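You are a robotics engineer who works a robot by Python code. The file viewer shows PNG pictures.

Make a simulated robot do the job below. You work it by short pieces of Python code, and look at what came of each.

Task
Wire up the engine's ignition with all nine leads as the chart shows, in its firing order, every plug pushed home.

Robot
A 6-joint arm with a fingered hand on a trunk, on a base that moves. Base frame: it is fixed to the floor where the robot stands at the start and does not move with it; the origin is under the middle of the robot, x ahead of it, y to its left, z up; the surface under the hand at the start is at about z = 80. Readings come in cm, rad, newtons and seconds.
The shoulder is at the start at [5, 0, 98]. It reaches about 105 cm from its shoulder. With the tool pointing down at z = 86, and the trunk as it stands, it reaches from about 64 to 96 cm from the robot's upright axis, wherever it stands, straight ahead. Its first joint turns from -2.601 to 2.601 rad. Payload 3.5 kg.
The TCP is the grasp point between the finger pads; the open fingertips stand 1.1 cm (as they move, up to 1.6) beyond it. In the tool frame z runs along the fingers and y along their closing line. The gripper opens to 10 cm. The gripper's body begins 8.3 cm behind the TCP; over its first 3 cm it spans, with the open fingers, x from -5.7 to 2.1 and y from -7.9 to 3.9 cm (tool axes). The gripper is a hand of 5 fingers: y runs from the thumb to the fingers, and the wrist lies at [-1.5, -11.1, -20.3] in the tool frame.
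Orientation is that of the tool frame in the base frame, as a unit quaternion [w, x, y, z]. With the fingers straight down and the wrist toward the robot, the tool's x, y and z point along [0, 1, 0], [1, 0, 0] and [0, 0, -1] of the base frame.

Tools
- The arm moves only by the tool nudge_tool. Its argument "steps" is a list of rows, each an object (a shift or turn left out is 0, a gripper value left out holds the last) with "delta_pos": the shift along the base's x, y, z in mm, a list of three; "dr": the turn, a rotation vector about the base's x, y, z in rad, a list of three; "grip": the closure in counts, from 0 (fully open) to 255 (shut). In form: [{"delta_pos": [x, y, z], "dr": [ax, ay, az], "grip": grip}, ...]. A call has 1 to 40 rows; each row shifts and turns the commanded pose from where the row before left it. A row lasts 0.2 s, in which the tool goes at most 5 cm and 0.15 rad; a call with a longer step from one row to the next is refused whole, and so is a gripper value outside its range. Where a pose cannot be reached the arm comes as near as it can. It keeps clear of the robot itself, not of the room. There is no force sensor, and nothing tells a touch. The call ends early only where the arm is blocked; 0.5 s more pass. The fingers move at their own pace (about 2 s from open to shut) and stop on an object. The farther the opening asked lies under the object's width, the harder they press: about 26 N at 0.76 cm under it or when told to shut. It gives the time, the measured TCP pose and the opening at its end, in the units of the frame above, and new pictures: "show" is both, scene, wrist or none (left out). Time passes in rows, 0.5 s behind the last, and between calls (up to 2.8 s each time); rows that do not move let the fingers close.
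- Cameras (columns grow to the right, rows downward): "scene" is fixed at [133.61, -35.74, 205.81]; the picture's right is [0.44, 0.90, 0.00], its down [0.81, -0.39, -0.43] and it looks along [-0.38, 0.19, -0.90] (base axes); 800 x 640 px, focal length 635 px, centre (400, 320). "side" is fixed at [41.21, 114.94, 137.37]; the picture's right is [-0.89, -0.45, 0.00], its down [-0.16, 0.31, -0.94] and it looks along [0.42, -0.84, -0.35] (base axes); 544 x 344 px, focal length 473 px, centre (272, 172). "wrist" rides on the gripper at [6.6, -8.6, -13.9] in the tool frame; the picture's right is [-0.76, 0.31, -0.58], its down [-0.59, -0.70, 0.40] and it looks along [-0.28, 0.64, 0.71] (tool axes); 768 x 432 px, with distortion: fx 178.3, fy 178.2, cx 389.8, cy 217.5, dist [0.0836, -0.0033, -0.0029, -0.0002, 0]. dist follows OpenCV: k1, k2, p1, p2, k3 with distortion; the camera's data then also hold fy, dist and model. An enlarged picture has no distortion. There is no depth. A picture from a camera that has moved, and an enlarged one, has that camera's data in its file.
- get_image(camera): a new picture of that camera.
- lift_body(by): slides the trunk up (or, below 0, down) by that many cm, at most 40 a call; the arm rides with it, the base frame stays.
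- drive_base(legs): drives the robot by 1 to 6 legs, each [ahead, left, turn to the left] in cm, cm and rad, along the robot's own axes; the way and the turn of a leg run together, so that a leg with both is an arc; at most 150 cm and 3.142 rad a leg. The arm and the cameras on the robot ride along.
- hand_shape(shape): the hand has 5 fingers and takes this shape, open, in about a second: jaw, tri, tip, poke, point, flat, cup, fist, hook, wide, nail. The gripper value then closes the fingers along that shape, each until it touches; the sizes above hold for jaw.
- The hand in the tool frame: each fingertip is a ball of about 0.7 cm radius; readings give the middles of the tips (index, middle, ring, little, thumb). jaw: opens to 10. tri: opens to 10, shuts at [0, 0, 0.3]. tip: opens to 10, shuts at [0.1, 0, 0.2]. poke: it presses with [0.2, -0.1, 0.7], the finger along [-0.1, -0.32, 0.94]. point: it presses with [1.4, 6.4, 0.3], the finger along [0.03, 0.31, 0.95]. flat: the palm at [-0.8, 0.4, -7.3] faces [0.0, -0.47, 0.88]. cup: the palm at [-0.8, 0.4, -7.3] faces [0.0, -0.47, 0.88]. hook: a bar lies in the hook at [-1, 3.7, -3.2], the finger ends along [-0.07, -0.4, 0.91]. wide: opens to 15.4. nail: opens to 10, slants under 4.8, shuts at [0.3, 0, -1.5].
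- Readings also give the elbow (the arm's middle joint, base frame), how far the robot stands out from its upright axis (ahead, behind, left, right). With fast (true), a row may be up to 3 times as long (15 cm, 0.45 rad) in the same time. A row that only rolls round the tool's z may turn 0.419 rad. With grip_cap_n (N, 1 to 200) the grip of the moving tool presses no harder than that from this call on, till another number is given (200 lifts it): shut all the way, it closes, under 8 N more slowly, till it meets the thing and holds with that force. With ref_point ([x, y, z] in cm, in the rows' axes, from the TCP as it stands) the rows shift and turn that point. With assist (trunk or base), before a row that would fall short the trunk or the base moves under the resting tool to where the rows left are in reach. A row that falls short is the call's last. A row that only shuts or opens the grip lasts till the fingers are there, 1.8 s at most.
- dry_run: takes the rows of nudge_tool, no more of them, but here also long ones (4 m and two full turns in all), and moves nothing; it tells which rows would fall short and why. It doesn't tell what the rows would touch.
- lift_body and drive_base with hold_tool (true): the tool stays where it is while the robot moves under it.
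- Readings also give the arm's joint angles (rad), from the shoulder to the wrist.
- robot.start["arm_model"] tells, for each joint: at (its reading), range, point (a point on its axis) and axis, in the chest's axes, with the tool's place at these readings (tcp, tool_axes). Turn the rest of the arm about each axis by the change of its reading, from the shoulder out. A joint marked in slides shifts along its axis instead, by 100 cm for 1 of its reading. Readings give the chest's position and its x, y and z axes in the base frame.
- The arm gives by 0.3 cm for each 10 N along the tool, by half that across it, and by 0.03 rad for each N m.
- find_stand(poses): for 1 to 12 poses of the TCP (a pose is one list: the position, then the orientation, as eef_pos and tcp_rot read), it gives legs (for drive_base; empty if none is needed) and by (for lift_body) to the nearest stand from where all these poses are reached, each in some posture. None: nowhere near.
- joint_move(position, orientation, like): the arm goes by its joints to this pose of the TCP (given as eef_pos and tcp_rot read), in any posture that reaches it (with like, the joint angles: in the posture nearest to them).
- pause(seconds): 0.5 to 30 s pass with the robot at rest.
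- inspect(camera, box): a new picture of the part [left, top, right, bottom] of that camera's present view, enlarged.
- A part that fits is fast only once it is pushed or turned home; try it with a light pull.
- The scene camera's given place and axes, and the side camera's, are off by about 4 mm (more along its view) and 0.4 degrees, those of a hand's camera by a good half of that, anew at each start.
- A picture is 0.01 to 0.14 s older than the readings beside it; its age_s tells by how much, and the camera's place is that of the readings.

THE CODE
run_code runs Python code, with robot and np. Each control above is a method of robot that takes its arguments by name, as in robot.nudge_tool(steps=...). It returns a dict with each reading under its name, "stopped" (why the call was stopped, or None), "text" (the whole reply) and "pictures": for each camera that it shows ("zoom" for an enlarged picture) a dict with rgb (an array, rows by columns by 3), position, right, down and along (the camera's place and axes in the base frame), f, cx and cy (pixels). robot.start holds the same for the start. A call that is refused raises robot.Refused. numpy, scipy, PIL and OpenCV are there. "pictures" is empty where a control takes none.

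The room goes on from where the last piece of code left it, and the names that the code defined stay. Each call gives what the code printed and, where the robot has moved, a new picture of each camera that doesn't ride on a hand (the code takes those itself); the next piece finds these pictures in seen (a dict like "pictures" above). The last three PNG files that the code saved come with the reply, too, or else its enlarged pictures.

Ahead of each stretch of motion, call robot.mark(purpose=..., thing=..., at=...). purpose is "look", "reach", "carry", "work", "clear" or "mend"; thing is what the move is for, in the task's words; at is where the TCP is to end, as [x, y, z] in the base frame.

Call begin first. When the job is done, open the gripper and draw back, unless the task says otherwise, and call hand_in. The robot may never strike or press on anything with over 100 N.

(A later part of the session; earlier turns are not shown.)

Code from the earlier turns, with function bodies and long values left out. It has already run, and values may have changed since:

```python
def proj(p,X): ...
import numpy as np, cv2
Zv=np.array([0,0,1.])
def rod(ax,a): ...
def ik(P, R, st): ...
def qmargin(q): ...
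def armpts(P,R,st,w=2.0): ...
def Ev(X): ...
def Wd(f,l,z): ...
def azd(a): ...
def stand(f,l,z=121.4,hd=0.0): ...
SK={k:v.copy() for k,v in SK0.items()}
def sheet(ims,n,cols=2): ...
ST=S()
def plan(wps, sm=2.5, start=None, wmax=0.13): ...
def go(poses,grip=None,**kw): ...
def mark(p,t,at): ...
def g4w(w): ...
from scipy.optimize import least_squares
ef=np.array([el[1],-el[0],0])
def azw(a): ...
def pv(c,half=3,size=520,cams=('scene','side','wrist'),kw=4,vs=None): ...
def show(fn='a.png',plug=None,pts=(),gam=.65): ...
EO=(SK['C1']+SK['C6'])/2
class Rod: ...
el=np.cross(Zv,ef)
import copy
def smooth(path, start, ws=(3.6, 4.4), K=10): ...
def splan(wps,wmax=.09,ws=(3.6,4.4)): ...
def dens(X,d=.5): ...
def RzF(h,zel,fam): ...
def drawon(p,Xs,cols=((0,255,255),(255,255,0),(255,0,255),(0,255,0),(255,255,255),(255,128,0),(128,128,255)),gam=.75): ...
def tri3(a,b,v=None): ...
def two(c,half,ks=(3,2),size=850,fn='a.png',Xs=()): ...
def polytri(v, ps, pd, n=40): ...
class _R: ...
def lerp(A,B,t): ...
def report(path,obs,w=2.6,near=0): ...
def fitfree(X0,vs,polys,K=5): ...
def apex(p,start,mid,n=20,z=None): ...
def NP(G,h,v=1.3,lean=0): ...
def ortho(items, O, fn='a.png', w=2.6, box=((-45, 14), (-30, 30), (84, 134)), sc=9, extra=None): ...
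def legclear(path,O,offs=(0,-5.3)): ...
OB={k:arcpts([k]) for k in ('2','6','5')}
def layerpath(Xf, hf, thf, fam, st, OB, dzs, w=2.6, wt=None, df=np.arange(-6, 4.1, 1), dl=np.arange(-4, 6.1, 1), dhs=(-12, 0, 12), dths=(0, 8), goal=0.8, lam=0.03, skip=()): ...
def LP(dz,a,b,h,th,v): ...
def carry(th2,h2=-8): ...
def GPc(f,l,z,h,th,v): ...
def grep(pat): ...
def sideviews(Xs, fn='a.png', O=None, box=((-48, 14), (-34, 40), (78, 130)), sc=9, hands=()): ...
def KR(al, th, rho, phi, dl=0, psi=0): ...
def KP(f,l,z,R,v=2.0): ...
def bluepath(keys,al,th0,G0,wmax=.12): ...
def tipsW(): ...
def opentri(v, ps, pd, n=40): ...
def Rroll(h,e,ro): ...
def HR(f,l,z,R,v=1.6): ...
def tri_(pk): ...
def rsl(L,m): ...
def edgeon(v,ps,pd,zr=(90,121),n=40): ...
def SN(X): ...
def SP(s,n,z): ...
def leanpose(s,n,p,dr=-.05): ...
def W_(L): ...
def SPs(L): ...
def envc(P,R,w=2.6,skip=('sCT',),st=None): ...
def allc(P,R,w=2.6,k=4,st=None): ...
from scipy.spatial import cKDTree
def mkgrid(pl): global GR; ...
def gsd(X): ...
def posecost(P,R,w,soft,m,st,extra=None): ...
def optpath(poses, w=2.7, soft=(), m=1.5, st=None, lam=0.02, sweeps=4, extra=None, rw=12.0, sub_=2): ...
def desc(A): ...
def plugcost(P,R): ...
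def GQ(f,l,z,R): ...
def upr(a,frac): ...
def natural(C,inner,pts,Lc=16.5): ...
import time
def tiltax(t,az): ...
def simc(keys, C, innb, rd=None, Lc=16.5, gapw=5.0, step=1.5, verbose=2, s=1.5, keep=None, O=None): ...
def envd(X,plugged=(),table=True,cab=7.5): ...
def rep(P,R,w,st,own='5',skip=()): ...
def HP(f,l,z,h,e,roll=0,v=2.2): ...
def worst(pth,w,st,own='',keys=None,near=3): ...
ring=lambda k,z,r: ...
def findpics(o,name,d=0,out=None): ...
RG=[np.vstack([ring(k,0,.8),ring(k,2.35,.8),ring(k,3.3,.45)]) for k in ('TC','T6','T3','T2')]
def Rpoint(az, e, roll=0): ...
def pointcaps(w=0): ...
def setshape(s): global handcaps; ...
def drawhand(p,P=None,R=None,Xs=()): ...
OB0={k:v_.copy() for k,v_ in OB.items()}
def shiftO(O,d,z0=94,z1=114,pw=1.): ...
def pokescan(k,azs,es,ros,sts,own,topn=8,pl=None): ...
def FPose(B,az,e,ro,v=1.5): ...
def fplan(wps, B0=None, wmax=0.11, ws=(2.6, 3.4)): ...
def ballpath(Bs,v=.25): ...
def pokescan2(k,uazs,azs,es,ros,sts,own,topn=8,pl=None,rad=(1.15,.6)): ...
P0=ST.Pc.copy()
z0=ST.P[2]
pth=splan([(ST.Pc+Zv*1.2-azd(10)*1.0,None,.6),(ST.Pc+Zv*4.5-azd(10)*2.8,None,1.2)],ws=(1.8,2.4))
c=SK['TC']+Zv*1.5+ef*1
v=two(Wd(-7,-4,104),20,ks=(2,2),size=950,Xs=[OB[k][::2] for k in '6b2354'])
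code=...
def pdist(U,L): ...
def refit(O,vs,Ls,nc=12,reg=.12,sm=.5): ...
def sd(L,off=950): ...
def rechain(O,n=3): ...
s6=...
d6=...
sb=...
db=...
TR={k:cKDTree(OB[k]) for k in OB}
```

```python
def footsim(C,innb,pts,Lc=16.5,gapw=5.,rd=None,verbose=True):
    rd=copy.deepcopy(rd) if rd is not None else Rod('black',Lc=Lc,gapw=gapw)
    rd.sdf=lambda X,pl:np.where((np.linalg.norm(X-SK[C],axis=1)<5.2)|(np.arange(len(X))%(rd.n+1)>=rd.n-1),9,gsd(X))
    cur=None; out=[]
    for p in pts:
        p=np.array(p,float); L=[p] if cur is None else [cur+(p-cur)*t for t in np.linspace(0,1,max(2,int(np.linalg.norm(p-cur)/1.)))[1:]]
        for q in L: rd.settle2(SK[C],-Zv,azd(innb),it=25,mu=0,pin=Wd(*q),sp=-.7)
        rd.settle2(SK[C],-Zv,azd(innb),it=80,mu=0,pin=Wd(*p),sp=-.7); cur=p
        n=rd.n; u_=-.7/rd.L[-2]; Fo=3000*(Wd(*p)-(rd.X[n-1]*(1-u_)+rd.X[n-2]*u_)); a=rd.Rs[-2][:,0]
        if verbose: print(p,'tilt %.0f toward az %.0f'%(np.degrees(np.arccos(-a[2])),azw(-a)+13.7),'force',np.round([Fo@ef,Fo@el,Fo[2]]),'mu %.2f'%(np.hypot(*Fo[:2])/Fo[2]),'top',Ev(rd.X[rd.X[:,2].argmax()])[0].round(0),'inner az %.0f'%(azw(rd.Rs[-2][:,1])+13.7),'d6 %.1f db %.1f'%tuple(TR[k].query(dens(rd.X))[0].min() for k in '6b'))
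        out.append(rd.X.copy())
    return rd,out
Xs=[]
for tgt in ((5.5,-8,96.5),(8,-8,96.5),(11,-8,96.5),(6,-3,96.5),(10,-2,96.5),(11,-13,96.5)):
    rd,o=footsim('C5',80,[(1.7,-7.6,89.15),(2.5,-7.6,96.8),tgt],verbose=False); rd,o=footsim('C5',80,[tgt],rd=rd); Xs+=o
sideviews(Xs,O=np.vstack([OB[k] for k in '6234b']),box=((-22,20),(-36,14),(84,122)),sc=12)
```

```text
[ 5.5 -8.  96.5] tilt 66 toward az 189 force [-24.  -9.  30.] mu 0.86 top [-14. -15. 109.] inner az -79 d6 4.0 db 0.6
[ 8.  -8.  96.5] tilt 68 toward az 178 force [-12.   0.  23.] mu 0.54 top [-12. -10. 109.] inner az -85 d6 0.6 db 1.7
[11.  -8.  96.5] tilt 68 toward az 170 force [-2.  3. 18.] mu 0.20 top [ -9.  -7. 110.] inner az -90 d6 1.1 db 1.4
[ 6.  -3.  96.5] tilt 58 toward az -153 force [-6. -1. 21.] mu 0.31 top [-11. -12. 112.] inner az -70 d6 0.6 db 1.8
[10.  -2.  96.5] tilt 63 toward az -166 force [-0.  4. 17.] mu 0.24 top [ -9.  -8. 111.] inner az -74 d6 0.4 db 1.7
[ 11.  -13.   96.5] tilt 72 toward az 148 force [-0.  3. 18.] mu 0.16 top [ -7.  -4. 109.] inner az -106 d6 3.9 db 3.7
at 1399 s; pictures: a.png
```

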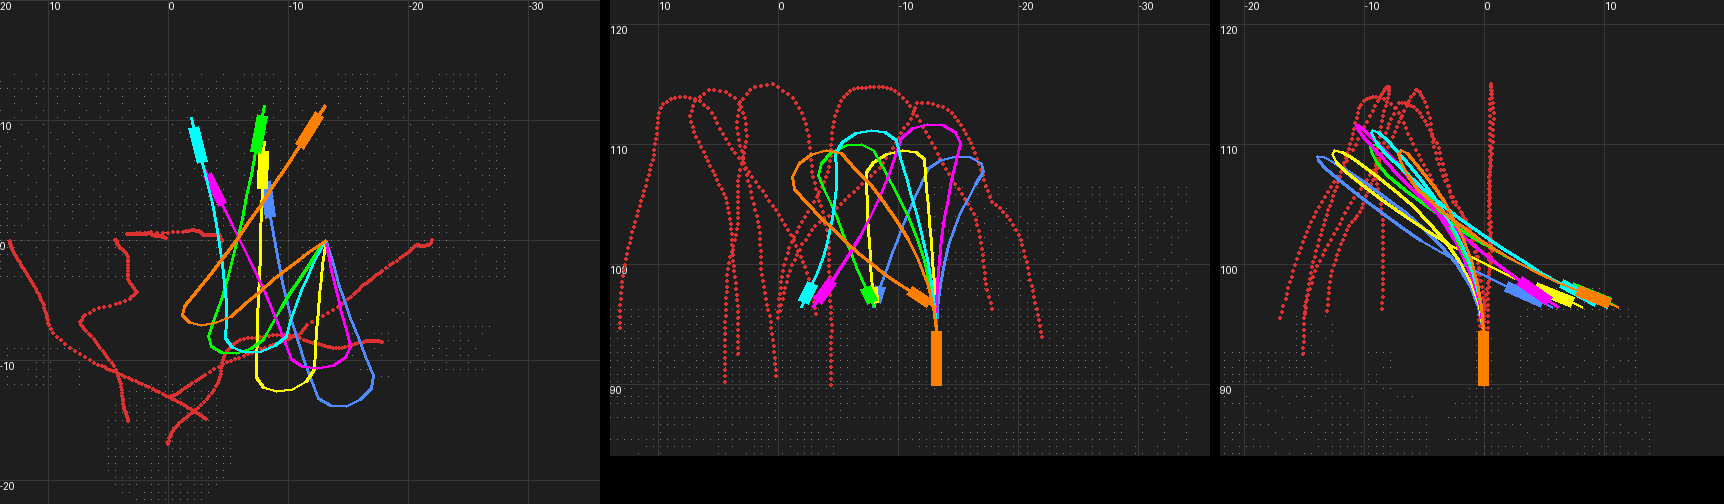

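```python
code='''
class Sim:
    # lead with its black plug seated; pinch on segment j; other leads are soft obstacles
    def __init__(s,C,innb,O,Lc=16.5,gapw=5.,mu=.6,ko=60.):
        s.rd=Rod('black',Lc=Lc,gapw=gapw); s.F=SK[C]; x=Zv; y=azd(innb); s.R0=np.stack([x,y,np.cross(x,y)],1); s.T=cKDTree(O); s.O=O; s.mu=mu; s.ko=ko; s.Yp=None
        n=s.rd.n; s.W=[]; s.rr=[]
        for i in range(2,n):
            for t in (1/3,2/3,1.):
                w=np.zeros(n+1); w[i]=1-t; w[i+1]=t; s.W.append(w); s.rr.append(.35 if i<n-2 else (.78 if i==n-2 and t<1 else (.6 if i==n-2 else .05)))
        s.W=np.array(s.W); s.rr=np.array(s.rr); s.X,s.Rs=s.rd.fk(s.F,s.R0,s.rd.Q)
    def step(s,pin=None,j=18,Rt=None,K=None,it=14,tip=None,t=.5):
        r=s.rd; n=r.n
        for _ in range(it):
            X,Rs=r.fk(s.F,s.R0,r.Q); th=Rot.from_matrix(r.Q).as_rotvec(); Kk=r.k[:,None]*np.array([r.tors,1,1]); J=np.zeros((n+1,3,n,3))
            for i in range(1,n): J[i+1:,:,i,:]=np.cross(Rs[i].T[None],(X[i+1:]-X[i])[:,None]).transpose(0,2,1)
            J=J.reshape(n+1,3,3*n); wv=np.r_[r.m,0]/2+np.r_[0,r.m]/2; g=(Kk*th).ravel()+np.einsum('i,ij->j',wv,J[:,2]); H=np.diag(Kk.ravel()+150.)
            Y=s.W@X; s.Yp=Y.copy() if s.Yp is None else s.Yp; e=np.eye(3)*.05; d=gsd(np.vstack([Y,Y+e[0],Y+e[1],Y+e[2]])).reshape(4,-1); nr=(d[1:]-d[0]).T/.05
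            d2,jj=s.T.query(Y); s.cf=[]
            for pen,N,kc,nm in ((s.rr-d[0],nr,300.,'env'),(s.rr+.45-d2,Y-s.O[jj],s.ko,'lead')):
                for i in np.where(pen>-.15)[0]:
                    nn=unit(N[i]+1e-9); Ji=np.tensordot(s.W[i],J,1); Jn=nn@Ji; fn=kc*max(pen[i],0); g-=fn*Jn; H+=kc*(1 if pen[i]>0 else .15)*np.outer(Jn,Jn)
                    if fn>0:
                        T=np.eye(3)-np.outer(nn,nn); u=T@(Y[i]-s.Yp[i]); c=s.mu*min(fn,40)/max(np.linalg.norm(u),.02); Jt=T@Ji; g+=c*u@Jt; H+=c*Jt.T@Jt; s.cf.append((nm,fn,Y[i]))
            if tip is not None: g+=3000*(X[n]-tip)@J[n]; H+=3000*J[n].T@J[n]
            if pin is not None:
                Jp=J[j]*(1-t)+J[j+1]*t; dp=X[j]*(1-t)+X[j+1]*t-pin; g+=3000*dp@Jp; H+=3000*Jp.T@Jp; s.Fp=-3000*dp
                if Rt is not None:
                    Jr=np.zeros((3,n,3)); Jr[:,1:j+1,:]=Rs[1:j+1].transpose(1,0,2); Jr=Jr.reshape(3,-1); an=rvec(Rs[j]@Rt.T); g+=(K@an)@Jr; H+=Jr.T@K@Jr; s.Mp=K@an
            dq=-np.linalg.solve(H,g); mx=np.linalg.norm(J@dq,axis=1).max(); dq*=min(1,.4/max(mx,1e-9)); dq=dq.reshape(n,3); dq[0]=0; r.Q=[q@m for q,m in zip(r.Q,Rot.from_rotvec(dq).as_matrix())]
            if mx<.003: break
        s.X,s.Rs=r.fk(s.F,s.R0,r.Q); s.Yp=s.W@s.X; return s.X
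    def info(s):
        a=s.Rs[-2][:,0]; c={}
        for nm,f,Y in s.cf: c.setdefault(nm,[0,Y]); c[nm][0]+=f
        return 'tip %s tilt %.0f az %.0f top %s'%(Ev(s.X[-1])[0].round(1),np.degrees(np.arccos(-a[2])),azw(-a)+13.7,Ev(s.X[s.X[:,2].argmax()])[0].round(0)),' '.join('%s %.0f@%s'%(k,f,Ev(Y)[0].round(0)) for k,(f,Y) in c.items())
    def carry(s,path,j=18,t=.5,c=.006,Ml=450,tp=np.array([0,0,-.1]),every=3,keep=None,hinge=True):
        P,R=path[0]; Rl=R.T@s.Rs[j]; off=R.T@(s.X[j]*(1-t)+s.X[j+1]*t-P); off=tp if np.linalg.norm(off-tp)<.01 else off; sw=0
        for i,(P,R) in enumerate(path):
            s.step(P+R@off,j,R@Rl,3e4*np.eye(3),t=t); Mt=R.T@s.Mp; dth=np.radians(c*Mt[1]*.2)+np.sign(Mt[1])*max(0,abs(Mt[1])-Ml)/2500
            Rl=rod(np.array([0,1.,0]),dth)@Rl; sw+=np.degrees(dth)
            if every and (i%every==0 or i==len(path)-1):
                print('%2d'%i,Ev(P)[0].round(0),'M',Mt.round(),'sw %.0f'%sw,*s.info())
                if keep is not None: keep.append(s.X.copy())
'''
open('lib50.py','w').write(code); exec(code)
O5=np.vstack([dens(OB[k]) for k in '6b23'])
S=Sim('C5',80,O5); 
for _ in range(3): S.step(tip=Wd(1.8,-7.6,88.95),it=30)
print(S.info(),Ev((S.X[18]+S.X[19])/2)); S5=copy.deepcopy(S)
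G=(S.X[18]+S.X[19])/2
def cpath(wps,G,R0,wmax=.09):
    st=(G-R0@[0,0,-.1],R0); return [st]+smooth(plan(wps,sm=0,wmax=wmax,start=st),st,(2.6,3.4))
R0=RzF(-20,68,'B')
wps=[HP(.5,-7,110,-20,68,v=1.6),HP(-3,-6,116,-25,68,v=1.6),HP(-8,-4,117,-32,68,v=1.6),HP(-12.5,-2,114,-40,68,v=1.6),HP(-14.5,-.8,107,-42,68,v=1.2)]
pth=cpath(wps,G,R0)
for Ml in (450,60):
    S=copy.deepcopy(S5); keep=[]; S.carry(pth,Ml=Ml,keep=keep,every=4)
    for _ in range(4): S.step(it=30)
    print('released',*S.info()); keep.append(S.X.copy())
    sideviews(keep[-7:],fn='a.png' if Ml>100 else 'b.png',O=np.vstack([OB[k] for k in '6234b']),box=((-34,18),(-30,20),(84,128)),sc=11)
```

```text
('tip [ 1.8 -7.6 88.9] tilt 7 az 137 top [ -0.  -8. 114.]', '') [[  0.639  -6.192 104.439]]
 0 [  1.  -6. 104.] M [-16. -15.  -3.] sw -0 tip [ 1.4 -7.8 88.9] tilt 6 az 116 top [ -0.  -8. 114.] 
 4 [  1.  -6. 106.] M [200. -55.  69.] sw -0 tip [ 1.4 -8.  90.8] tilt 6 az 118 top [ -0.  -9. 115.] 
 8 [ -1.  -7. 112.] M [1012. -324.  320.] sw -1 tip [-0.  -7.7 96.2] tilt 4 az 121 top [ -1. -11. 117.] 
12 [ -4.  -5. 116.] M [868. 366. 394.] sw -31 tip [-10.2  -3.5 101.7] tilt 23 az -19 top [ -1.  -9. 118.] 
16 [ -9.  -3. 116.] M [ 229. -743.  139.] sw -77 tip [-20.9   3.  107.4] tilt 54 az -29 top [ -3.  -7. 117.] 
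20 [-13.  -2. 112.] M [ 225. -130.  -50.] sw -79 tip [-24.5   6.3 105.8] tilt 62 az -34 top [ -6.  -6. 115.] 
24 [-14.  -1. 108.] M [ 196.  299. -141.] sw -78 tip [-25.5   7.2 101.4] tilt 61 az -36 top [ -8.  -6. 113.] 
28 [-15.  -1. 107.] M [ 185.  363. -160.] sw -76 tip [-25.6   7.3  99.8] tilt 59 az -36 top [ -8.  -6. 112.] 
released tip [-21.    3.4  91.6] tilt 37 az -31 top [ -8.  -6. 112.] env 6@[-20.   3.  93.] lead 66@[ -9.  -5. 112.]
 0 [  1.  -6. 104.] M [-16. -15.  -3.] sw -0 tip [ 1.4 -7.8 88.9] tilt 6 az 116 top [ -0.  -8. 114.] 
 4 [  1.  -6. 106.] M [200. -55.  69.] sw -0 tip [ 1.4 -8.  90.8] tilt 6 az 118 top [ -0.  -9. 115.] 
 8 [ -1.  -7. 112.] M [ 904. -455.  368.] sw -17 tip [-1.5 -7.2 96.2] tilt 3 az 34 top [ -0. -11. 117.] 
12 [ -4.  -5. 116.] M [ 271. -277.  305.] sw -70 tip [-13.4  -1.7 104.1] tilt 32 az -23 top [  0.  -8. 117.] 
16 [ -9.  -3. 116.] M [ 183. -121.   66.] sw -95 tip [-22.8   4.2 113. ] tilt 76 az -29 top [ -3.  -7. 116.] 
20 [-13.  -2. 112.] M [227. 208. -71.] sw -89 tip [-25.4   6.9 109. ] tilt 74 az -35 top [ -6.  -6. 114.] 
24 [-14.  -1. 108.] M [ 195.  231. -138.] sw -71 tip [-25.2   7.  100.7] tilt 58 az -36 top [ -8.  -6. 113.] 
28 [-15.  -1. 107.] M [ 178.   76. -159.] sw -64 tip [-24.4   6.3  97.4] tilt 49 az -35 top [ -8.  -6. 112.] lead 4@[ -9.  -5. 112.]
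released tip [-19.6   3.3  92.5] tilt 35 az -37 top [ -8.  -6. 113.] env 1@[-20.   3.  93.] lead 69@[ -9.  -5. 112.]
at 1399 s; pictures: a.png, b.png
```

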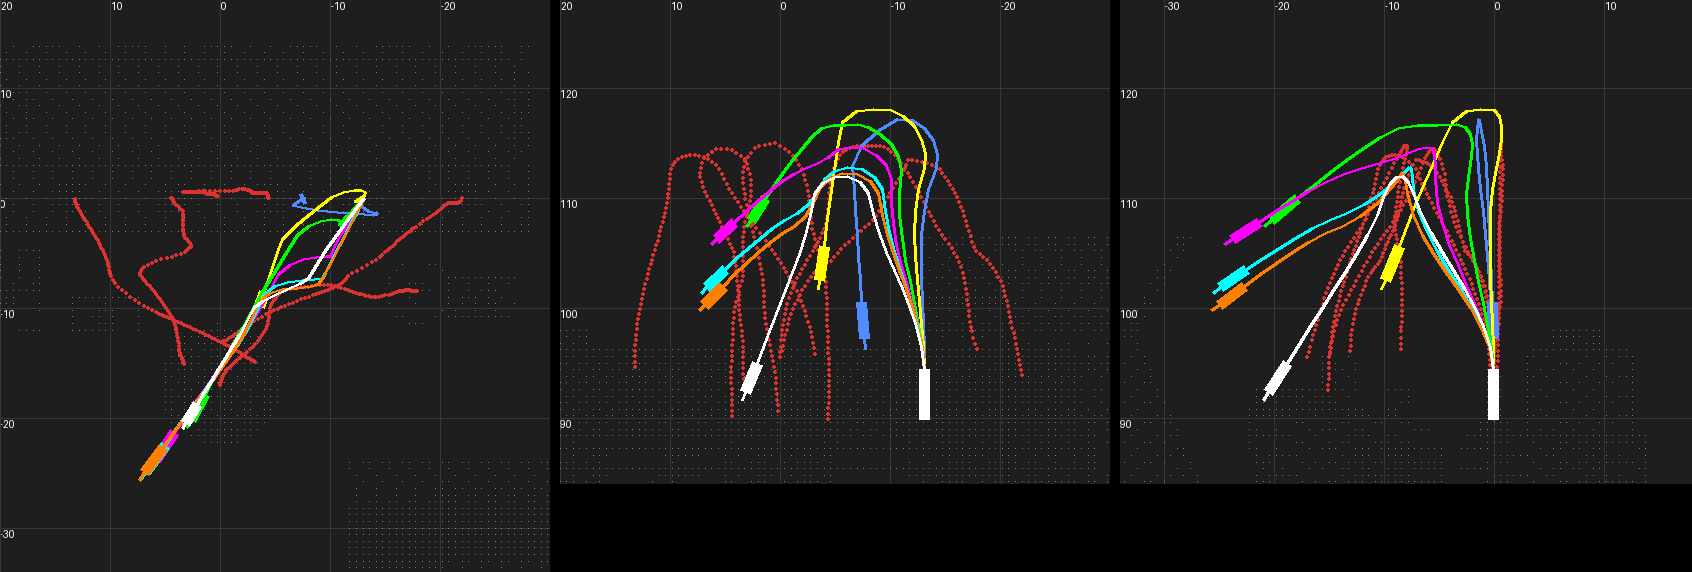

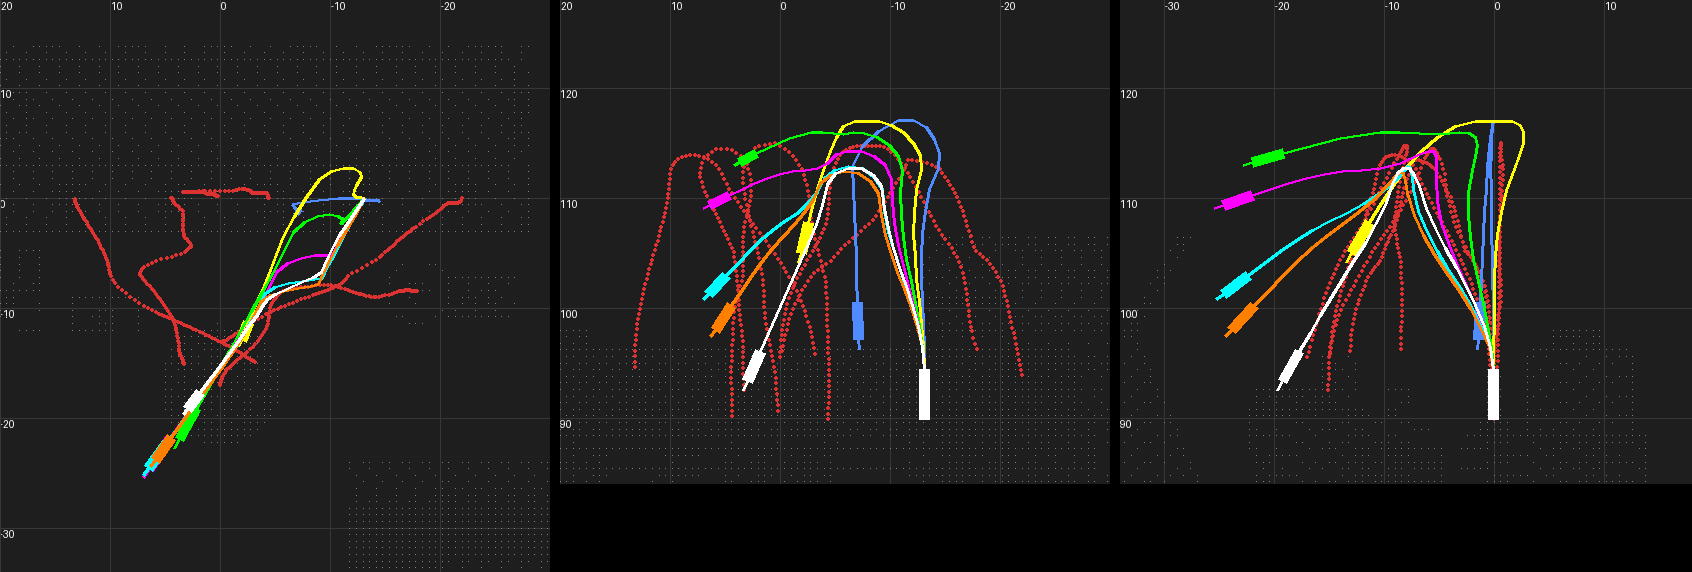

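```python
code='''
from scipy.sparse import coo_matrix
from scipy.sparse.csgraph import dijkstra
from scipy.ndimage import distance_transform_edt
GO=np.array([-40.,-32,84]); GD=.33; GS=(190,215,150)
def cabgrid(O):
    G=np.ones(GS,bool); I=np.round((Ev(dens(dens(O)))-GO)/GD).astype(int); I=I[((I>=0)&(I<GS)).all(1)]; G[tuple(I.T)]=False
    return (distance_transform_edt(G)*GD).astype(np.float32)
def glook(G,E):
    I=np.round((E-GO)/GD).astype(int); C=np.clip(I,0,np.array(GS)-1); return G[C[...,0],C[...,1],C[...,2]]+np.abs(I-C).max(-1)*GD
def Rher(h,e,ro=0): return rod(azd(h),np.radians(ro))@RzF(h,e,'B')
def lattice(ax,terms,w=2.6,st=None,tp=np.zeros(3)):
    # ax: f,l,z,h,e,roll values; terms: (grid,weight,margin,near)
    st=st or ST.st; Pp=np.stack(np.meshgrid(*ax[:3],indexing='ij'),-1).reshape(-1,3); sh=[len(a) for a in ax]; C=np.zeros((len(Pp),)+tuple(sh[3:]),np.float32); c0=Pp.mean(0); Wc=Wd(*c0)
    for i,h in enumerate(ax[3]):
        for j,e in enumerate(ax[4]):
            for k,ro in enumerate(ax[5]):
                R=Rher(h,e,ro); P=Wc-R@tp; X,r,n=armpts(P,R,st,w); m=np.linalg.norm(X-P,axis=1)<44; X,r=X[m],r[m]; E=(Ev(X)-c0)[None]+Pp[:,None]; dn=np.linalg.norm(X-Wc,axis=1); c=0
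                for G,wt,mg,near in terms:
                    mm=dn>=near; c=c+wt*np.clip(mg-(glook(G,E[:,mm])-r[mm]-.35).min(1),0,None)**2
                low=dn<14; c=c+6*np.clip(.6-(gsd((EO+E[:,low,:1]*ef+E[:,low,1:2]*el+E[:,low,2:]*Zv).reshape(-1,3)).reshape(len(Pp),-1)-r[low]).min(1),0,None)**2 if Pp[:,2].min()<100 else c
                C[:,i,j,k]=c
    return C.reshape(sh)
def lsearch(ax,C,a,b,lam=.03,sc=(1,1,1,.2,.2,.2)):
    sh=C.shape; idx=np.arange(C.size).reshape(sh); I=[];Jx=[];Wt=[]; import itertools
    offs=[o+(0,0,0) for o in itertools.product((-1,0,1),repeat=3) if o>(0,0,0)]+[tuple(int(i==k) for i in range(6)) for k in (3,4,5) if sh[k]>1]
    for o in offs:
        s0=tuple(slice(max(0,-d),n-max(0,d)) for d,n in zip(o,sh)); s1=tuple(slice(max(0,d),n-max(0,-d)) for d,n in zip(o,sh))
        L=np.linalg.norm([d*(x[1]-x[0] if len(x)>1 else 0)*s for d,x,s in zip(o,ax,sc)]); I.append(idx[s0].ravel()); Jx.append(idx[s1].ravel()); Wt.append((L*(lam+.5*(C[s0]+C[s1]))).ravel())
    near=lambda p:idx[tuple(int(np.abs(np.array(x)-v).argmin()) for x,v in zip(ax,p))]
    D,pr=dijkstra(coo_matrix((np.concatenate(Wt),(np.concatenate(I),np.concatenate(Jx))),shape=(C.size,)*2).tocsr(),directed=False,indices=near(a),return_predecessors=True)
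    def back(j):
        out=[]
        while j>=0: out.append(tuple(float(x[i]) for x,i in zip(ax,np.unravel_index(j,sh)))+(round(float(C.flat[j]),2),)); j=pr[j]
        return out[::-1]
    return D.reshape(sh),back,idx,(back(near(b)) if b is not None else None)
'''
open('lib51.py','w').write(code); exec(code)
t0=time.time()
GA=cabgrid(np.vstack([OB[k] for k in '6b23'])) if False else np.minimum.reduce([cabgrid(OB[k]) for k in '6b23']); G4=cabgrid(OB['4']); G5=cabgrid(OB['5']); print(time.time()-t0)
ax=[np.arange(-5.4,2.7,1),np.arange(-9.7,2,1),np.arange(100,119,1.),np.arange(-30,51,10),np.array([54,62,70,78]),np.array([-20,-10,0,10.])]
C=lattice(ax,[(GA,3,1.2,0),(G4,1,.8,0),(G5,.5,.4,0)],w=3.0); print(time.time()-t0)
D,back,idx,_=lsearch(ax,C,(-5.4,-.7,118,10,70,0),None); print(time.time()-t0)
for zi in range(0,7):
    sub_=D[7,2,zi]+3*C[7,2,zi]; o=np.dstack(np.unravel_index(np.argsort(sub_.ravel())[:4],sub_.shape))[0]
    print(ax[2][zi],[(int(ax[3][i]),int(ax[4][j]),int(ax[5][k]),round(float(D[7,2,zi,i,j,k]),2),round(float(C[7,2,zi,i,j,k]),2)) for i,j,k in o])
```

```text
9.319032669067383
56.01447939872742
57.142038106918335
100.0 [(0, 78, 10, 17.76, 2.56), (10, 78, 10, 18.75, 3.35), (-10, 78, 10, 19.72, 4.3), (-10, 70, 10, 20.93, 4.01)]
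101.0 [(-20, 70, 10, 14.77, 2.71), (-10, 70, 10, 17.83, 2.14), (0, 78, 10, 16.35, 2.78), (-10, 78, 10, 16.42, 3.15)]
102.0 [(-20, 70, 10, 12.61, 1.56), (-10, 78, 10, 13.83, 1.98), (0, 78, 10, 14.23, 2.47), (-10, 70, 10, 16.24, 2.5)]
103.0 [(-20, 70, 10, 11.19, 1.23), (-10, 78, 10, 11.75, 2.12), (20, 78, 10, 12.36, 2.39), (0, 78, 10, 12.47, 2.49)]
104.0 [(-30, 62, 10, 7.93, 1.16), (50, 78, 10, 7.97, 1.6), (-30, 70, 10, 8.23, 1.58), (-20, 70, 10, 10.1, 1.41)]
105.0 [(-30, 62, 10, 7.03, 1.01), (-30, 70, 10, 6.76, 1.3), (-20, 62, 10, 8.97, 0.87), (50, 78, 10, 6.82, 1.77)]
106.0 [(50, 70, 10, 4.42, 0.62), (-30, 70, 10, 5.62, 0.9), (-30, 62, 10, 6.06, 0.86), (50, 78, 10, 5.2, 1.59)]
at 1399 s; pictures: none, as the robot has not moved
```

```python
t0=time.time()
ax=[np.arange(-4.4,3.7,1),np.arange(-9.7,0,1),np.arange(101,119,1.),np.arange(-50,71,12),np.array([54,62,70,78,86]),np.array([0,10,20,30.])]
C=lattice(ax,[(GA,3,1.0,0),(G4,1,.6,0),(G5,.4,.3,0)],w=3.0); print(time.time()-t0)
D,back,idx,_=lsearch(ax,C,(-4.4,-.7,118,10,70,10),None)
for zi in range(0,6):
    sub_=D[6,2,zi]+2*C[6,2,zi]; o=np.dstack(np.unravel_index(np.argsort(sub_.ravel())[:4],sub_.shape))[0]
    for i,j,k in o:
        R=Rher(ax[3][i],ax[4][j],ax[5][k]); P=Wd(1.6,-7.7,ax[2][zi])
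        print(ax[2][zi],int(ax[3][i]),int(ax[4][j]),int(ax[5][k]),'D %.2f C %.2f'%(D[6,2,zi,i,j,k],C[6,2,zi,i,j,k]),' '.join('%s:%.1f%s'%(kk,v_[0],v_[1]) for kk,v_ in worst([(P,R)],3.0,ST.st).items()),ik(P,R,ST.st)[0][3:].round(2))
```

```text
55.79219317436218
101.0 70 86 30 D 1.88 C 0.61 2:10.3boom 6:5.0fln 5:-0.9thb 4:1.7thb 3:9.1cam b:4.0boom [ 0.41  0.04 -1.48  0.13]
101.0 70 70 30 D 1.87 C 0.66 2:13.2thb 6:2.0fln 5:-0.9fln 4:1.7thb 3:9.2thb b:2.9boom [ 0.4   0.27 -1.43  0.21]
101.0 70 78 30 D 2.04 C 0.89 2:11.9boom 6:3.5fln 5:-1.2fln 4:1.7thb 3:9.2thb b:3.5boom [ 0.41  0.16 -1.46  0.17]
101.0 58 86 30 D 2.46 C 0.89 2:10.3boom 6:4.5fln 5:-1.3fln 4:1.3thb 3:8.8thb b:4.0boom [ 0.4   0.02 -1.47  0.34]
102.0 70 78 30 D 1.55 C 0.34 2:12.3boom 6:4.0fln 5:-0.5fln 4:1.8thb 3:9.2thb b:4.4boom [ 0.41  0.16 -1.47  0.17]
102.0 70 70 30 D 1.63 C 0.37 2:13.2thb 6:2.5fln 5:-0.5lit 4:1.8thb 3:9.2thb b:3.8boom [ 0.4   0.27 -1.44  0.21]
102.0 70 86 30 D 1.65 C 0.45 2:10.8boom 6:5.4fln 5:-0.8thb 4:1.8thb 3:9.2thb b:4.9boom [ 0.41  0.04 -1.49  0.13]
102.0 70 62 30 D 1.73 C 0.49 2:13.2thb 6:1.2fln 5:-1.0lit 4:1.7thb 3:9.1thb b:3.7boom [ 0.39  0.39 -1.41  0.25]
103.0 70 78 30 D 1.38 C 0.15 2:12.8boom 6:4.5fln 5:-0.2thb 4:2.0thb 3:9.2thb b:5.3boom [ 0.41  0.16 -1.48  0.17]
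103.0 70 70 30 D 1.60 C 0.37 2:13.2thb 6:3.1fln 5:-0.6lit 4:2.0thb 3:9.2thb b:4.7boom [ 0.4   0.27 -1.45  0.22]
103.0 70 86 30 D 1.59 C 0.45 2:11.3boom 6:5.8lit 5:-0.7thb 4:2.0thb 3:9.2thb b:5.8boom [ 0.41  0.04 -1.5   0.13]
103.0 70 78 20 D 1.69 C 0.43 2:12.6boom 6:2.9fln 5:-0.6plm 4:1.9thb 3:8.9cam b:3.4fln [ 0.37  0.15 -1.3   0.15]
104.0 70 78 30 D 1.30 C 0.09 2:13.3thb 6:5.1lit 5:-0.2thb 4:2.2thb 3:9.3thb b:6.2fln [ 0.41  0.16 -1.49  0.18]
104.0 70 78 20 D 1.43 C 0.19 2:12.9thb 6:3.6fln 5:-0.4lit 4:2.1thb 3:9.2thb b:3.9fln [ 0.37  0.15 -1.32  0.15]
104.0 70 86 30 D 1.45 C 0.30 2:11.9boom 6:5.8lit 5:-0.7thb 4:2.3thb 3:9.3thb b:6.7boom [ 0.41  0.04 -1.51  0.13]
104.0 46 70 30 D 2.04 C 0.11 2:13.1thb 6:1.4plm 5:-0.3thb 4:1.4thb 3:8.6thb b:3.3fln [ 0.37  0.18 -1.37  0.64]
105.0 70 78 30 D 1.29 C 0.15 2:13.4thb 6:5.1lit 5:-0.1thb 4:2.5thb 3:9.3thb b:6.7fln [ 0.41  0.16 -1.5   0.18]
105.0 70 70 30 D 1.50 C 0.24 2:13.4thb 6:4.5lit 5:-0.6lit 4:2.4thb 3:9.3thb b:6.1fln [ 0.4   0.27 -1.48  0.22]
105.0 70 86 30 D 1.46 C 0.39 2:12.5boom 6:5.8lit 5:-0.7thb 4:2.5thb 3:9.3thb b:7.4fln [ 0.41  0.04 -1.52  0.13]
105.0 58 78 30 D 1.59 C 0.37 2:13.3thb 6:3.9lit 5:-0.7lit 4:2.1thb 3:9.0thb b:5.9fln [ 0.4   0.13 -1.47  0.39]
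106.0 70 78 30 D 1.29 C 0.14 2:13.4thb 6:5.1lit 5:-0.0thb 4:2.7thb 3:9.3thb b:7.1thb [ 0.41  0.16 -1.51  0.18]
106.0 70 70 30 D 1.40 C 0.19 2:13.4thb 6:4.4lit 5:-0.4lit 4:2.7thb 3:9.4thb b:6.6fln [ 0.4   0.27 -1.49  0.23]
106.0 70 86 30 D 1.35 C 0.25 2:13.1boom 6:5.8lit 5:-0.6thb 4:2.8thb 3:9.2thb b:7.4thb [ 0.41  0.04 -1.53  0.13]
106.0 -50 70 10 D 1.26 C 0.35 2:6.6boom 6:3.3plm 5:-0.6plm 4:0.5rng 3:3.8plm b:2.6plm [ 0.4  -0.56 -1.75  2.42]
at 1399 s; pictures: none, as the robot has not moved
```

```python
stF=stand(-80,2,121.06,-.035)
def cab(k,z,leg='red'):
    O=OB[k]; i=O[:,2].argmax(); L=O[i:] if leg=='red' else O[:i]; j=np.argsort(L[:,2]); return np.array([np.interp(z,L[j,2],L[j,c]) for c in range(3)])
res=[]
for z in (96,97,98,99,100):
    G=cab('5',z); rr=[]
    for h in range(40,131,10):
        for e in (54,62,70,78):
            for ro in (10,20,30,38):
                R=Rher(h,e,ro); P=G-R@[0,0,0.]; q=ik(P,R,stF)[0]
                if qmargin(q)<.04: continue
                X,r,n=armpts(P,R,stF,2.0); E=Ev(X); dA=(glook(GA,E)-r-.35).min(); d4=(glook(G4,E)-r-.35).min(); d5=glook(G5,E)-r-.35; de=(gsd(X)-r); m=np.linalg.norm(X-P,axis=1)>2
                c=3*max(0,1.5-dA)**2+max(0,.8-d4)**2+.5*max(0,.3-d5[m].min())**2+6*max(0,.6-de.min())**2+(ro/40)**2*.3
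                rr.append((round(c,2),z,h,e,ro,'arch %.1f h4 %.1f own %.1f %s env %.1f %s'%(dA,d4,d5[m].min(),n[m][d5[m].argmin()],de.min(),n[de.argmin()]),q[3:].round(2)))
    rr.sort(key=lambda x:x[0])
    for x in rr[:5]: print(*x)
```

```text
5.97 96 120 62 10 arch 0.4 h4 2.7 own 0.1 thb env -0.0 idx [ 0.31  0.65 -1.47 -0.69]
9.03 96 120 70 10 arch 0.1 h4 3.0 own -0.7 fln env -0.0 idx [ 0.3   0.56 -1.4  -0.73]
11.75 96 120 78 10 arch 0.1 h4 3.0 own -2.4 fln env 0.0 idx [ 0.28  0.47 -1.32 -0.77]
12.25 96 40 78 20 arch -0.3 h4 0.5 own -1.5 plm env 0.2 idx [ 0.23 -0.07 -1.19  0.83]
12.62 96 100 62 20 arch 0.2 h4 2.4 own -1.1 cam env -0.4 idx [ 0.3   0.51 -1.39 -0.29]
3.3 97 120 70 10 arch 0.5 h4 2.9 own -0.5 fln env 0.4 idx [ 0.3   0.56 -1.41 -0.73]
4.51 97 120 62 10 arch 0.3 h4 2.9 own 0.1 thb env 0.4 idx [ 0.31  0.65 -1.48 -0.68]
5.99 97 100 62 20 arch 0.5 h4 2.5 own -1.5 cam env 0.2 idx [ 0.3   0.51 -1.4  -0.29]
6.58 97 110 70 20 arch 0.2 h4 2.9 own -0.8 fln env 0.2 idx [ 0.3   0.42 -1.44 -0.47]
6.69 97 80 62 30 arch 0.3 h4 1.8 own -0.5 fln env 0.1 idx [ 0.29  0.41 -1.4   0.12]
1.28 98 100 78 30 arch 1.0 h4 1.9 own -0.5 thb env 0.7 idx [ 0.32  0.21 -1.5  -0.27]
1.43 98 120 70 10 arch 0.9 h4 2.9 own -0.3 fln env 1.1 idx [ 0.3   0.56 -1.42 -0.72]
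1.45 98 90 78 30 arch 1.0 h4 2.1 own -0.7 fln env 0.7 idx [ 0.31  0.19 -1.47 -0.11]
1.58 98 90 54 30 arch 0.8 h4 2.2 own 0.4 thb env 0.7 idx [ 0.31  0.54 -1.48  0.01]
1.67 98 70 78 38 arch 0.9 h4 1.8 own -0.3 thb env 0.7 idx [ 0.32  0.17 -1.54  0.26]
0.09 99 130 78 20 arch 1.7 h4 2.4 own 0.1 thb env 1.8 idx [ 0.32  0.35 -1.52 -0.83]
0.12 99 100 62 20 arch 1.4 h4 2.5 own 0.2 cam env 1.7 idx [ 0.3   0.51 -1.43 -0.27]
0.15 99 120 70 10 arch 1.4 h4 2.9 own -0.1 fln env 2.0 idx [ 0.29  0.56 -1.43 -0.71]
0.25 99 90 62 30 arch 1.3 h4 2.2 own 0.4 fln env 1.5 idx [ 0.31  0.42 -1.49 -0.03]
0.25 99 110 70 20 arch 1.4 h4 2.8 own -0.2 fln env 1.7 idx [ 0.3   0.42 -1.46 -0.46]
0.02 100 130 70 10 arch 2.0 h4 2.3 own 0.5 thb env 2.9 idx [ 0.31  0.57 -1.53 -0.85]
0.03 100 120 70 10 arch 2.1 h4 2.7 own 0.2 plm env 2.9 idx [ 0.29  0.56 -1.44 -0.71]
0.06 100 120 62 10 arch 1.8 h4 2.7 own 0.0 thb env 2.9 idx [ 0.31  0.65 -1.51 -0.66]
0.07 100 100 62 20 arch 1.5 h4 2.6 own 0.4 thb env 2.6 idx [ 0.29  0.51 -1.44 -0.27]
0.07 100 110 62 20 arch 1.7 h4 2.9 own 0.7 thb env 2.6 idx [ 0.32  0.52 -1.52 -0.41]
at 1399 s; pictures: none, as the robot has not moved
```

```python
GK={k:cabgrid(OB[k]) for k in '6b2345'}
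def depth(P,R,w,st,keys='6b234'):
    X,r,n=armpts(P,R,st,w); m=np.linalg.norm(X-P,axis=1)<44; E=Ev(X[m]); r=r[m]; n=n[m]; o={}
    dz=np.arange(0,14,.5); EE=E[None]+dz[:,None,None]*np.array([0,0,1.])
    for k in keys:
        d=glook(GK[k],EE)-r-.35; dm=d.min(1); hit=np.where(dm<0)[0]; o[k]=(float(dz[hit[-1]]+.5) if len(hit) else 0.,round(float(dm.min()),1),str(n[d[dm.argmin()].argmin()]))
    return o
for z in (98,100,102,104):
    rr=[]
    for df in (0,1.2):
      G=cab('5',z)+ef*df
      for h in range(-40,51,10):
        for e in (62,70,78,86):
            for ro in (-5,5,15):
                R=Rher(h,e,ro); P=G; q=ik(P,R,stF)[0]
                o=depth(P,R,2.0,stF)
                X,r,n=armpts(P,R,stF,2.0); m=np.isin(n,['plm','fln','rng','mid','lit']); E=Ev(X[m]); top_=(E[:,2]>106)&(E[:,2]<118)&(E[:,1]<-5)&(E[:,1]>-14); push=(E[top_,0]+r[m][top_]).max()+.35+.3 if top_.any() else -9
                c=sum(wt*(o[k][0]+max(0,.5-o[k][1]))**2 for k,wt in (('6',1),('b',.7),('2',1),('3',.7),('4',.5)))+.6*max(0,push-df*2)**2+df
                rr.append((round(c,1),z,df,h,e,ro,'push own %.1f'%push,' '.join('%s:%.1f/%.1f%s'%((k,)+o[k]) for k in o)))
    rr.sort(key=lambda x:x[0])
    for x in rr[:5]: print(*x)
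```

```text
1.9 98 1.2 0 70 15 push own 2.7 6:0.0/1.1plm b:0.0/0.7fln 2:0.0/4.3boom 3:0.0/1.9boom 4:0.5/-0.1thb
4.4 98 1.2 10 78 15 push own 4.5 6:0.0/1.9plm b:0.0/1.7fln 2:0.0/4.7boom 3:0.0/3.4boom 4:0.5/-0.1thb
5.4 98 1.2 20 78 15 push own 5.0 6:0.0/1.8plm b:0.0/1.1fln 2:0.0/5.7boom 3:0.0/4.0boom 4:0.0/0.0thb
7.2 98 1.2 30 78 15 push own 5.6 6:0.0/1.8fln b:0.0/0.5fln 2:0.0/6.6boom 3:0.0/5.0boom 4:0.0/0.2thb
7.5 98 0 -10 70 15 push own 1.0 6:0.0/0.5plm b:0.0/0.2plm 2:0.0/3.6boom 3:0.0/0.6boom 4:2.5/-0.7thb
1.3 100 1.2 -10 62 15 push own 1.5 6:0.0/1.2plm b:0.0/0.5fln 2:0.0/3.0boom 3:0.0/0.9boom 4:0.0/0.0thb
1.6 100 0 -10 70 15 push own 1.3 6:0.0/0.5plm b:0.0/0.2plm 2:0.0/4.7boom 3:0.0/2.0boom 4:0.5/-0.0thb
1.7 100 1.2 0 70 15 push own 3.3 6:0.0/1.1plm b:0.0/0.8fln 2:0.0/5.3boom 3:0.0/2.9boom 4:0.0/0.6thb
2.0 100 0 -20 70 15 push own 0.7 6:0.0/1.1plm b:0.0/0.2plm 2:0.0/3.6boom 3:0.0/1.5fln 4:1.0/-0.3fln
2.8 100 1.2 -10 70 15 push own 2.5 6:0.0/1.5plm b:0.0/1.5plm 2:0.0/3.9boom 3:0.0/2.2boom 4:1.0/-0.3fln
0.4 102 0 -20 70 15 push own 0.6 6:0.0/1.1plm b:0.0/0.2plm 2:0.0/5.0boom 3:0.0/2.5fln 4:0.0/0.1thb
1.1 102 0 -10 70 15 push own 1.3 6:0.0/0.5plm b:0.0/0.2plm 2:0.0/5.9boom 3:0.0/3.2fln 4:0.0/0.3thb
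1.2 102 1.2 -10 62 15 push own 1.4 6:0.0/1.1plm b:0.0/0.6plm 2:0.0/4.5boom 3:0.0/2.1fln 4:0.0/0.2thb
1.2 102 1.2 -10 70 15 push own 2.5 6:0.0/1.5plm b:0.0/1.5plm 2:0.0/5.3boom 3:0.0/3.4fln 4:0.0/0.6fln
1.3 102 1.2 -20 62 15 push own 0.8 6:0.0/1.6plm b:0.0/0.6plm 2:0.0/4.3boom 3:0.0/1.2fln 4:0.0/0.0fln
1.1 104 0 -10 70 15 push own 1.3 6:0.0/0.6plm b:0.0/0.2plm 2:0.0/7.2boom 3:0.0/4.2fln 4:0.0/0.3thb
1.2 104 1.2 -20 62 15 push own 2.4 6:0.0/1.8plm b:0.0/0.6plm 2:0.0/5.7boom 3:0.0/2.1fln 4:0.0/0.4thb
1.2 104 1.2 -20 70 15 push own 2.7 6:0.0/2.1plm b:0.0/1.2plm 2:0.0/6.1boom 3:0.0/3.9fln 4:0.0/0.9fln
1.2 104 1.2 -10 62 15 push own 2.2 6:0.0/1.1plm b:0.0/0.6plm 2:0.0/5.9boom 3:0.0/3.1fln 4:0.0/0.3thb
1.2 104 1.2 -10 70 15 push own 2.5 6:0.0/1.5plm b:0.0/1.2plm 2:0.0/6.7boom 3:0.0/4.4fln 4:0.0/0.7thb
at 1399 s; pictures: none, as the robot has not moved
```

```python
t0=time.time()
# lead 5 as it will lean when pushed
ax=[np.arange(-5,4.1,1),np.arange(-8.7,-.5,1),np.arange(98.5,119.6,1.),np.arange(-30,31,10),np.array([58,64,70,76,82]),np.array([5,15,25.])]
O5l=shiftO(OB['5'],ef*3.0,90,114.5); G5l=cabgrid(O5l)
Cin=lattice(ax,[(GA,3,1.2,0),(G4,1,.7,0),(G5l,.5,.3,2.5)],w=2.6,st=stF)
Cout=lattice(ax,[(GA,3,1.2,0),(G4,1,.7,0)],w=.7,st=stF); print(time.time()-t0)
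_,_,_,pin_=lsearch(ax,Cin,(-5,-.7,119.5,10,70,5),(3,-7.7,98.5,0,70,15),lam=.1)
print('in',pin_)
_,_,_,pout=lsearch(ax,Cout,(3,-7.7,98.5,0,70,15),(-5,-1.7,116.5,30,70,25),lam=.1)
print('out',pout)
```

```text
74.71861600875854
in [(-5.0, -0.6999999999999993, 119.5, 10.0, 70.0, 5.0, 0.0), (-4.0, -1.6999999999999993, 118.5, 10.0, 70.0, 5.0, 0.0), (-3.0, -2.6999999999999993, 117.5, 10.0, 70.0, 5.0, 0.0), (-2.0, -3.6999999999999993, 116.5, 10.0, 70.0, 5.0, 0.0), (-2.0, -3.6999999999999993, 116.5, 0.0, 70.0, 5.0, 0.0), (-2.0, -3.6999999999999993, 116.5, -10.0, 70.0, 5.0, 0.0), (-1.0, -4.699999999999999, 115.5, -10.0, 70.0, 5.0, 0.0), (0.0, -5.699999999999999, 114.5, -10.0, 70.0, 5.0, 0.0), (1.0, -6.699999999999999, 113.5, -10.0, 70.0, 5.0, 0.0), (1.0, -6.699999999999999, 112.5, -10.0, 70.0, 5.0, 0.0), (1.0, -6.699999999999999, 112.5, -20.0, 70.0, 5.0, 0.0), (2.0, -6.699999999999999, 111.5, -20.0, 70.0, 5.0, 0.0), (2.0, -6.699999999999999, 111.5, -20.0, 70.0, 15.0, 0.0), (2.0, -6.699999999999999, 110.5, -20.0, 70.0, 15.0, 0.0), (3.0, -6.699999999999999, 109.5, -20.0, 70.0, 15.0, 0.0), (3.0, -6.699999999999999, 108.5, -20.0, 70.0, 15.0, 0.0), (3.0, -6.699999999999999, 107.5, -20.0, 70.0, 15.0, 0.0), (3.0, -7.699999999999999, 106.5, -20.0, 70.0, 15.0, 0.03), (3.0, -7.699999999999999, 105.5, -20.0, 70.0, 15.0, 0.01), (3.0, -7.699999999999999, 104.5, -20.0, 70.0, 15.0, 0.0), (2.0, -8.7, 103.5, -20.0, 70.0, 15.0, 0.05), (2.0, -8.7, 102.5, -20.0, 70.0, 15.0, 0.0), (2.0, -8.7, 102.5, -10.0, 70.0, 15.0, 0.1), (3.0, -8.7, 101.5, -10.0, 70.0, 15.0, 0.26), (3.0, -8.7, 100.5, -10.0, 70.0, 15.0, 0.32), (3.0, -8.7, 99.5, -10.0, 70.0, 15.0, 0.47), (3.0, -7.699999999999999, 98.5, -10.0, 70.0, 15.0, 1.18), (3.0, -7.699999999999999, 98.5, 0.0, 70.0, 15.0, 1.71)]
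out [(3.0, -7.699999999999999, 98.5, 0.0, 70.0, 15.0, 0.94), (4.0, -8.7, 99.5, 0.0, 70.0, 15.0, 0.0), (4.0, -8.7, 100.5, 0.0, 70.0, 15.0, 0.0), (4.0, -8.7, 101.5, 0.0, 70.0, 15.0, 0.0), (4.0, -8.7, 102.5, 0.0, 70.0, 15.0, 0.0), (4.0, -8.7, 103.5, 0.0, 70.0, 15.0, 0.0), (4.0, -8.7, 104.5, 0.0, 70.0, 15.0, 0.0), (4.0, -8.7, 105.5, 0.0, 70.0, 15.0, 0.0), (4.0, -8.7, 106.5, 0.0, 70.0, 15.0, 0.0), (4.0, -8.7, 107.5, 0.0, 70.0, 15.0, 0.0), (4.0, -8.7, 108.5, 0.0, 70.0, 15.0, 0.0), (3.0, -8.7, 109.5, 0.0, 70.0, 15.0, 0.0), (2.0, -7.699999999999999, 110.5, 0.0, 70.0, 15.0, 0.0), (2.0, -7.699999999999999, 110.5, 10.0, 70.0, 15.0, 0.0), (1.0, -6.699999999999999, 111.5, 10.0, 70.0, 15.0, 0.0), (1.0, -6.699999999999999, 111.5, 20.0, 70.0, 15.0, 0.0), (0.0, -5.699999999999999, 112.5, 20.0, 70.0, 15.0, 0.0), (0.0, -5.699999999999999, 112.5, 30.0, 70.0, 15.0, 0.0), (-1.0, -4.699999999999999, 113.5, 30.0, 70.0, 15.0, 0.0), (-2.0, -3.6999999999999993, 114.5, 30.0, 70.0, 15.0, 0.0), (-3.0, -2.6999999999999993, 115.5, 30.0, 70.0, 15.0, 0.0), (-4.0, -2.6999999999999993, 115.5, 30.0, 70.0, 15.0, 0.0), (-5.0, -1.6999999999999993, 116.5, 30.0, 70.0, 15.0, 0.0), (-5.0, -1.6999999999999993, 116.5, 30.0, 70.0, 25.0, 0.0)]
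at 1399 s; pictures: none, as the robot has not moved
```

```python
def HQ(f,l,z,h,e,ro=0,v=1.8): return (Wd(f,l,z),Rher(h,e,ro),v)
def leantrack(pth,O,w,st,d=None,z0=89.,verbose=2,keys='6b234'):
    d=ef if d is None else d; dl=0; wz=np.clip((O[:,2]-z0)/(O[:,2].max()-z0),0,1)**1.25; out=[]
    for i,(P,R) in enumerate(pth):
        X,r,n=armpts(P,R,st,w); m=np.linalg.norm(X-P,axis=1)<26; X,r,n=X[m],r[m],n[m]
        gap=lambda x:(np.linalg.norm(X[:,None]-(O+np.outer(wz,d*x))[None],axis=2)-r[:,None]-.35)
        while dl>0 and gap(dl-.1).min()>0: dl-=.1
        while gap(dl).min()<-.05 and dl<12: dl+=.1
        g=gap(dl); a_,b_=np.unravel_index(g.argmin(),g.shape); out.append(dl)
        if verbose and (i%verbose==0 or i==len(pth)-1): print('%2d'%i,Ev(P)[0].round(1),'lean %.1f by %s at z %.0f gap %.1f |'%(dl,n[a_],O[b_,2],g.min()),' '.join('%s:%.1f%s'%(k,v_[0],v_[1]) for k,v_ in worst([(P,R)],w,st,keys=keys).items()),'q4 %.2f'%ik(P,R,st)[0][3])
    return out
win=[HQ(-19,.6,109,10,68,0,2.5),HQ(-14.5,.5,116,8,72,0,2.5),HQ(-7,-3.5,117.5,0,78,0,2),HQ(-3.2,-7.2,115.2,-10,82,0,1.2),HQ(-1.8,-7.3,112.6,-12,82,0,.9),HQ(.9,-7.3,111,-14,76,6,.9),HQ(2.6,-7.6,106.5,-14,72,12,1.1),HQ(3,-8,100.5,-6,70,15,1.1)]
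pth=splan(win,ws=(2.2,2.8)); 
lt=leantrack(pth,OB['5'],2.8,ST.st)
```

```text
0 [-20.   -0.5  99. ] lean 0.0 by idx at z 99 gap 20.8 | 6:5.8idx b:2.9idx 2:3.7idx 3:4.9thb 4:18.6idx q4 0.07
 2 [-19.8  -0.3 100.8] lean 0.0 by plm at z 114 gap 20.4 | 6:5.8idx b:2.9idx 2:3.9idx 3:5.1thb 4:18.7idx q4 0.07
 4 [-19.3   0.2 105.2] lean 0.0 by plm at z 115 gap 19.3 | 6:6.5idx b:3.5idx 2:4.7idx 3:6.4thb 4:18.2idx q4 0.07
 6 [-18.2   0.5 109.8] lean 0.0 by idx at z 114 gap 17.6 | 6:8.1idx b:5.1idx 2:5.7thb 3:7.6thb 4:17.2idx q4 0.09
 8 [-15.8   0.4 113.7] lean 0.0 by idx at z 114 gap 15.0 | 6:9.4idx b:5.3idx 2:4.9thb 3:8.1thb 4:14.9idx q4 0.13
10 [-12.8  -0.5 116.1] lean 0.0 by idx at z 115 gap 12.0 | 6:9.0idx b:3.9idx 2:4.4thb 3:7.0thb 4:12.2idx q4 0.18
12 [ -9.5  -2.2 117. ] lean 0.0 by idx at z 115 gap 8.6 | 6:7.2idx b:2.0idx 2:5.8thb 3:5.2thb 4:9.1thb q4 0.23
14 [ -6.7  -3.9 117.1] lean 0.0 by idx at z 115 gap 5.7 | 6:5.5idx b:1.7idx 2:7.8thb 3:5.0thb 4:6.6thb q4 0.27
16 [ -5.   -5.4 116.3] lean 0.0 by idx at z 115 gap 3.7 | 6:4.2idx b:2.2idx 2:9.5thb 3:5.5thb 4:5.1thb q4 0.30
18 [ -3.6  -6.7 115.3] lean 0.0 by idx at z 115 gap 2.0 | 6:3.5idx b:2.6rng 2:11.0thb 3:6.3thb 4:4.1thb q4 0.32
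20 [ -2.5  -7.2 113.9] lean 0.0 by idx at z 115 gap 1.0 | 6:3.1mid b:1.7rng 2:11.5lit 3:6.6thb 4:3.0thb q4 0.34
22 [ -1.5  -7.3 112.6] lean 0.0 by idx at z 115 gap 0.1 | 6:2.7rng b:1.0lit 2:11.4lit 3:6.7thb 4:1.9thb q4 0.35
24 [ -0.1  -7.3 111.6] lean 1.2 by idx at z 115 gap -0.0 | 6:2.7rng b:0.9lit 2:11.5fln 3:7.1thb 4:1.0thb q4 0.35
26 [  1.1  -7.4 110.2] lean 1.9 by idx at z 114 gap -0.0 | 6:3.1rng b:1.3lit 2:10.9boom 3:7.2lit 4:0.9thb q4 0.35
28 [  1.9  -7.5 108.3] lean 2.2 by idx at z 113 gap -0.0 | 6:2.3plm b:1.0plm 2:9.5boom 3:6.4fln 4:0.7thb q4 0.35
30 [  2.5  -7.6 106.3] lean 2.8 by plm at z 114 gap 0.0 | 6:2.2plm b:1.9plm 2:7.9boom 3:5.2fln 4:0.8thb q4 0.35
32 [  2.8  -7.8 104.1] lean 3.2 by plm at z 111 gap -0.0 | 6:2.0plm b:2.6plm 2:6.4boom 3:4.2fln 4:0.9thb q4 0.34
34 [  2.9  -7.9 102. ] lean 3.7 by plm at z 109 gap 0.0 | 6:2.3plm b:2.0fln 2:5.1boom 3:3.6fln 4:0.7fln q4 0.34
36 [  3.   -8.  100.7] lean 4.0 by plm at z 107 gap -0.0 | 6:2.6plm b:1.5fln 2:4.4boom 3:3.0boom 4:0.6fln q4 0.34
38 [  3.   -8.  100.5] lean 4.1 by plm at z 107 gap -0.0 | 6:2.6plm b:1.4fln 2:4.3boom 3:2.9boom 4:0.6fln q4 0.33
at 1399 s; pictures: none, as the robot has not moved
```

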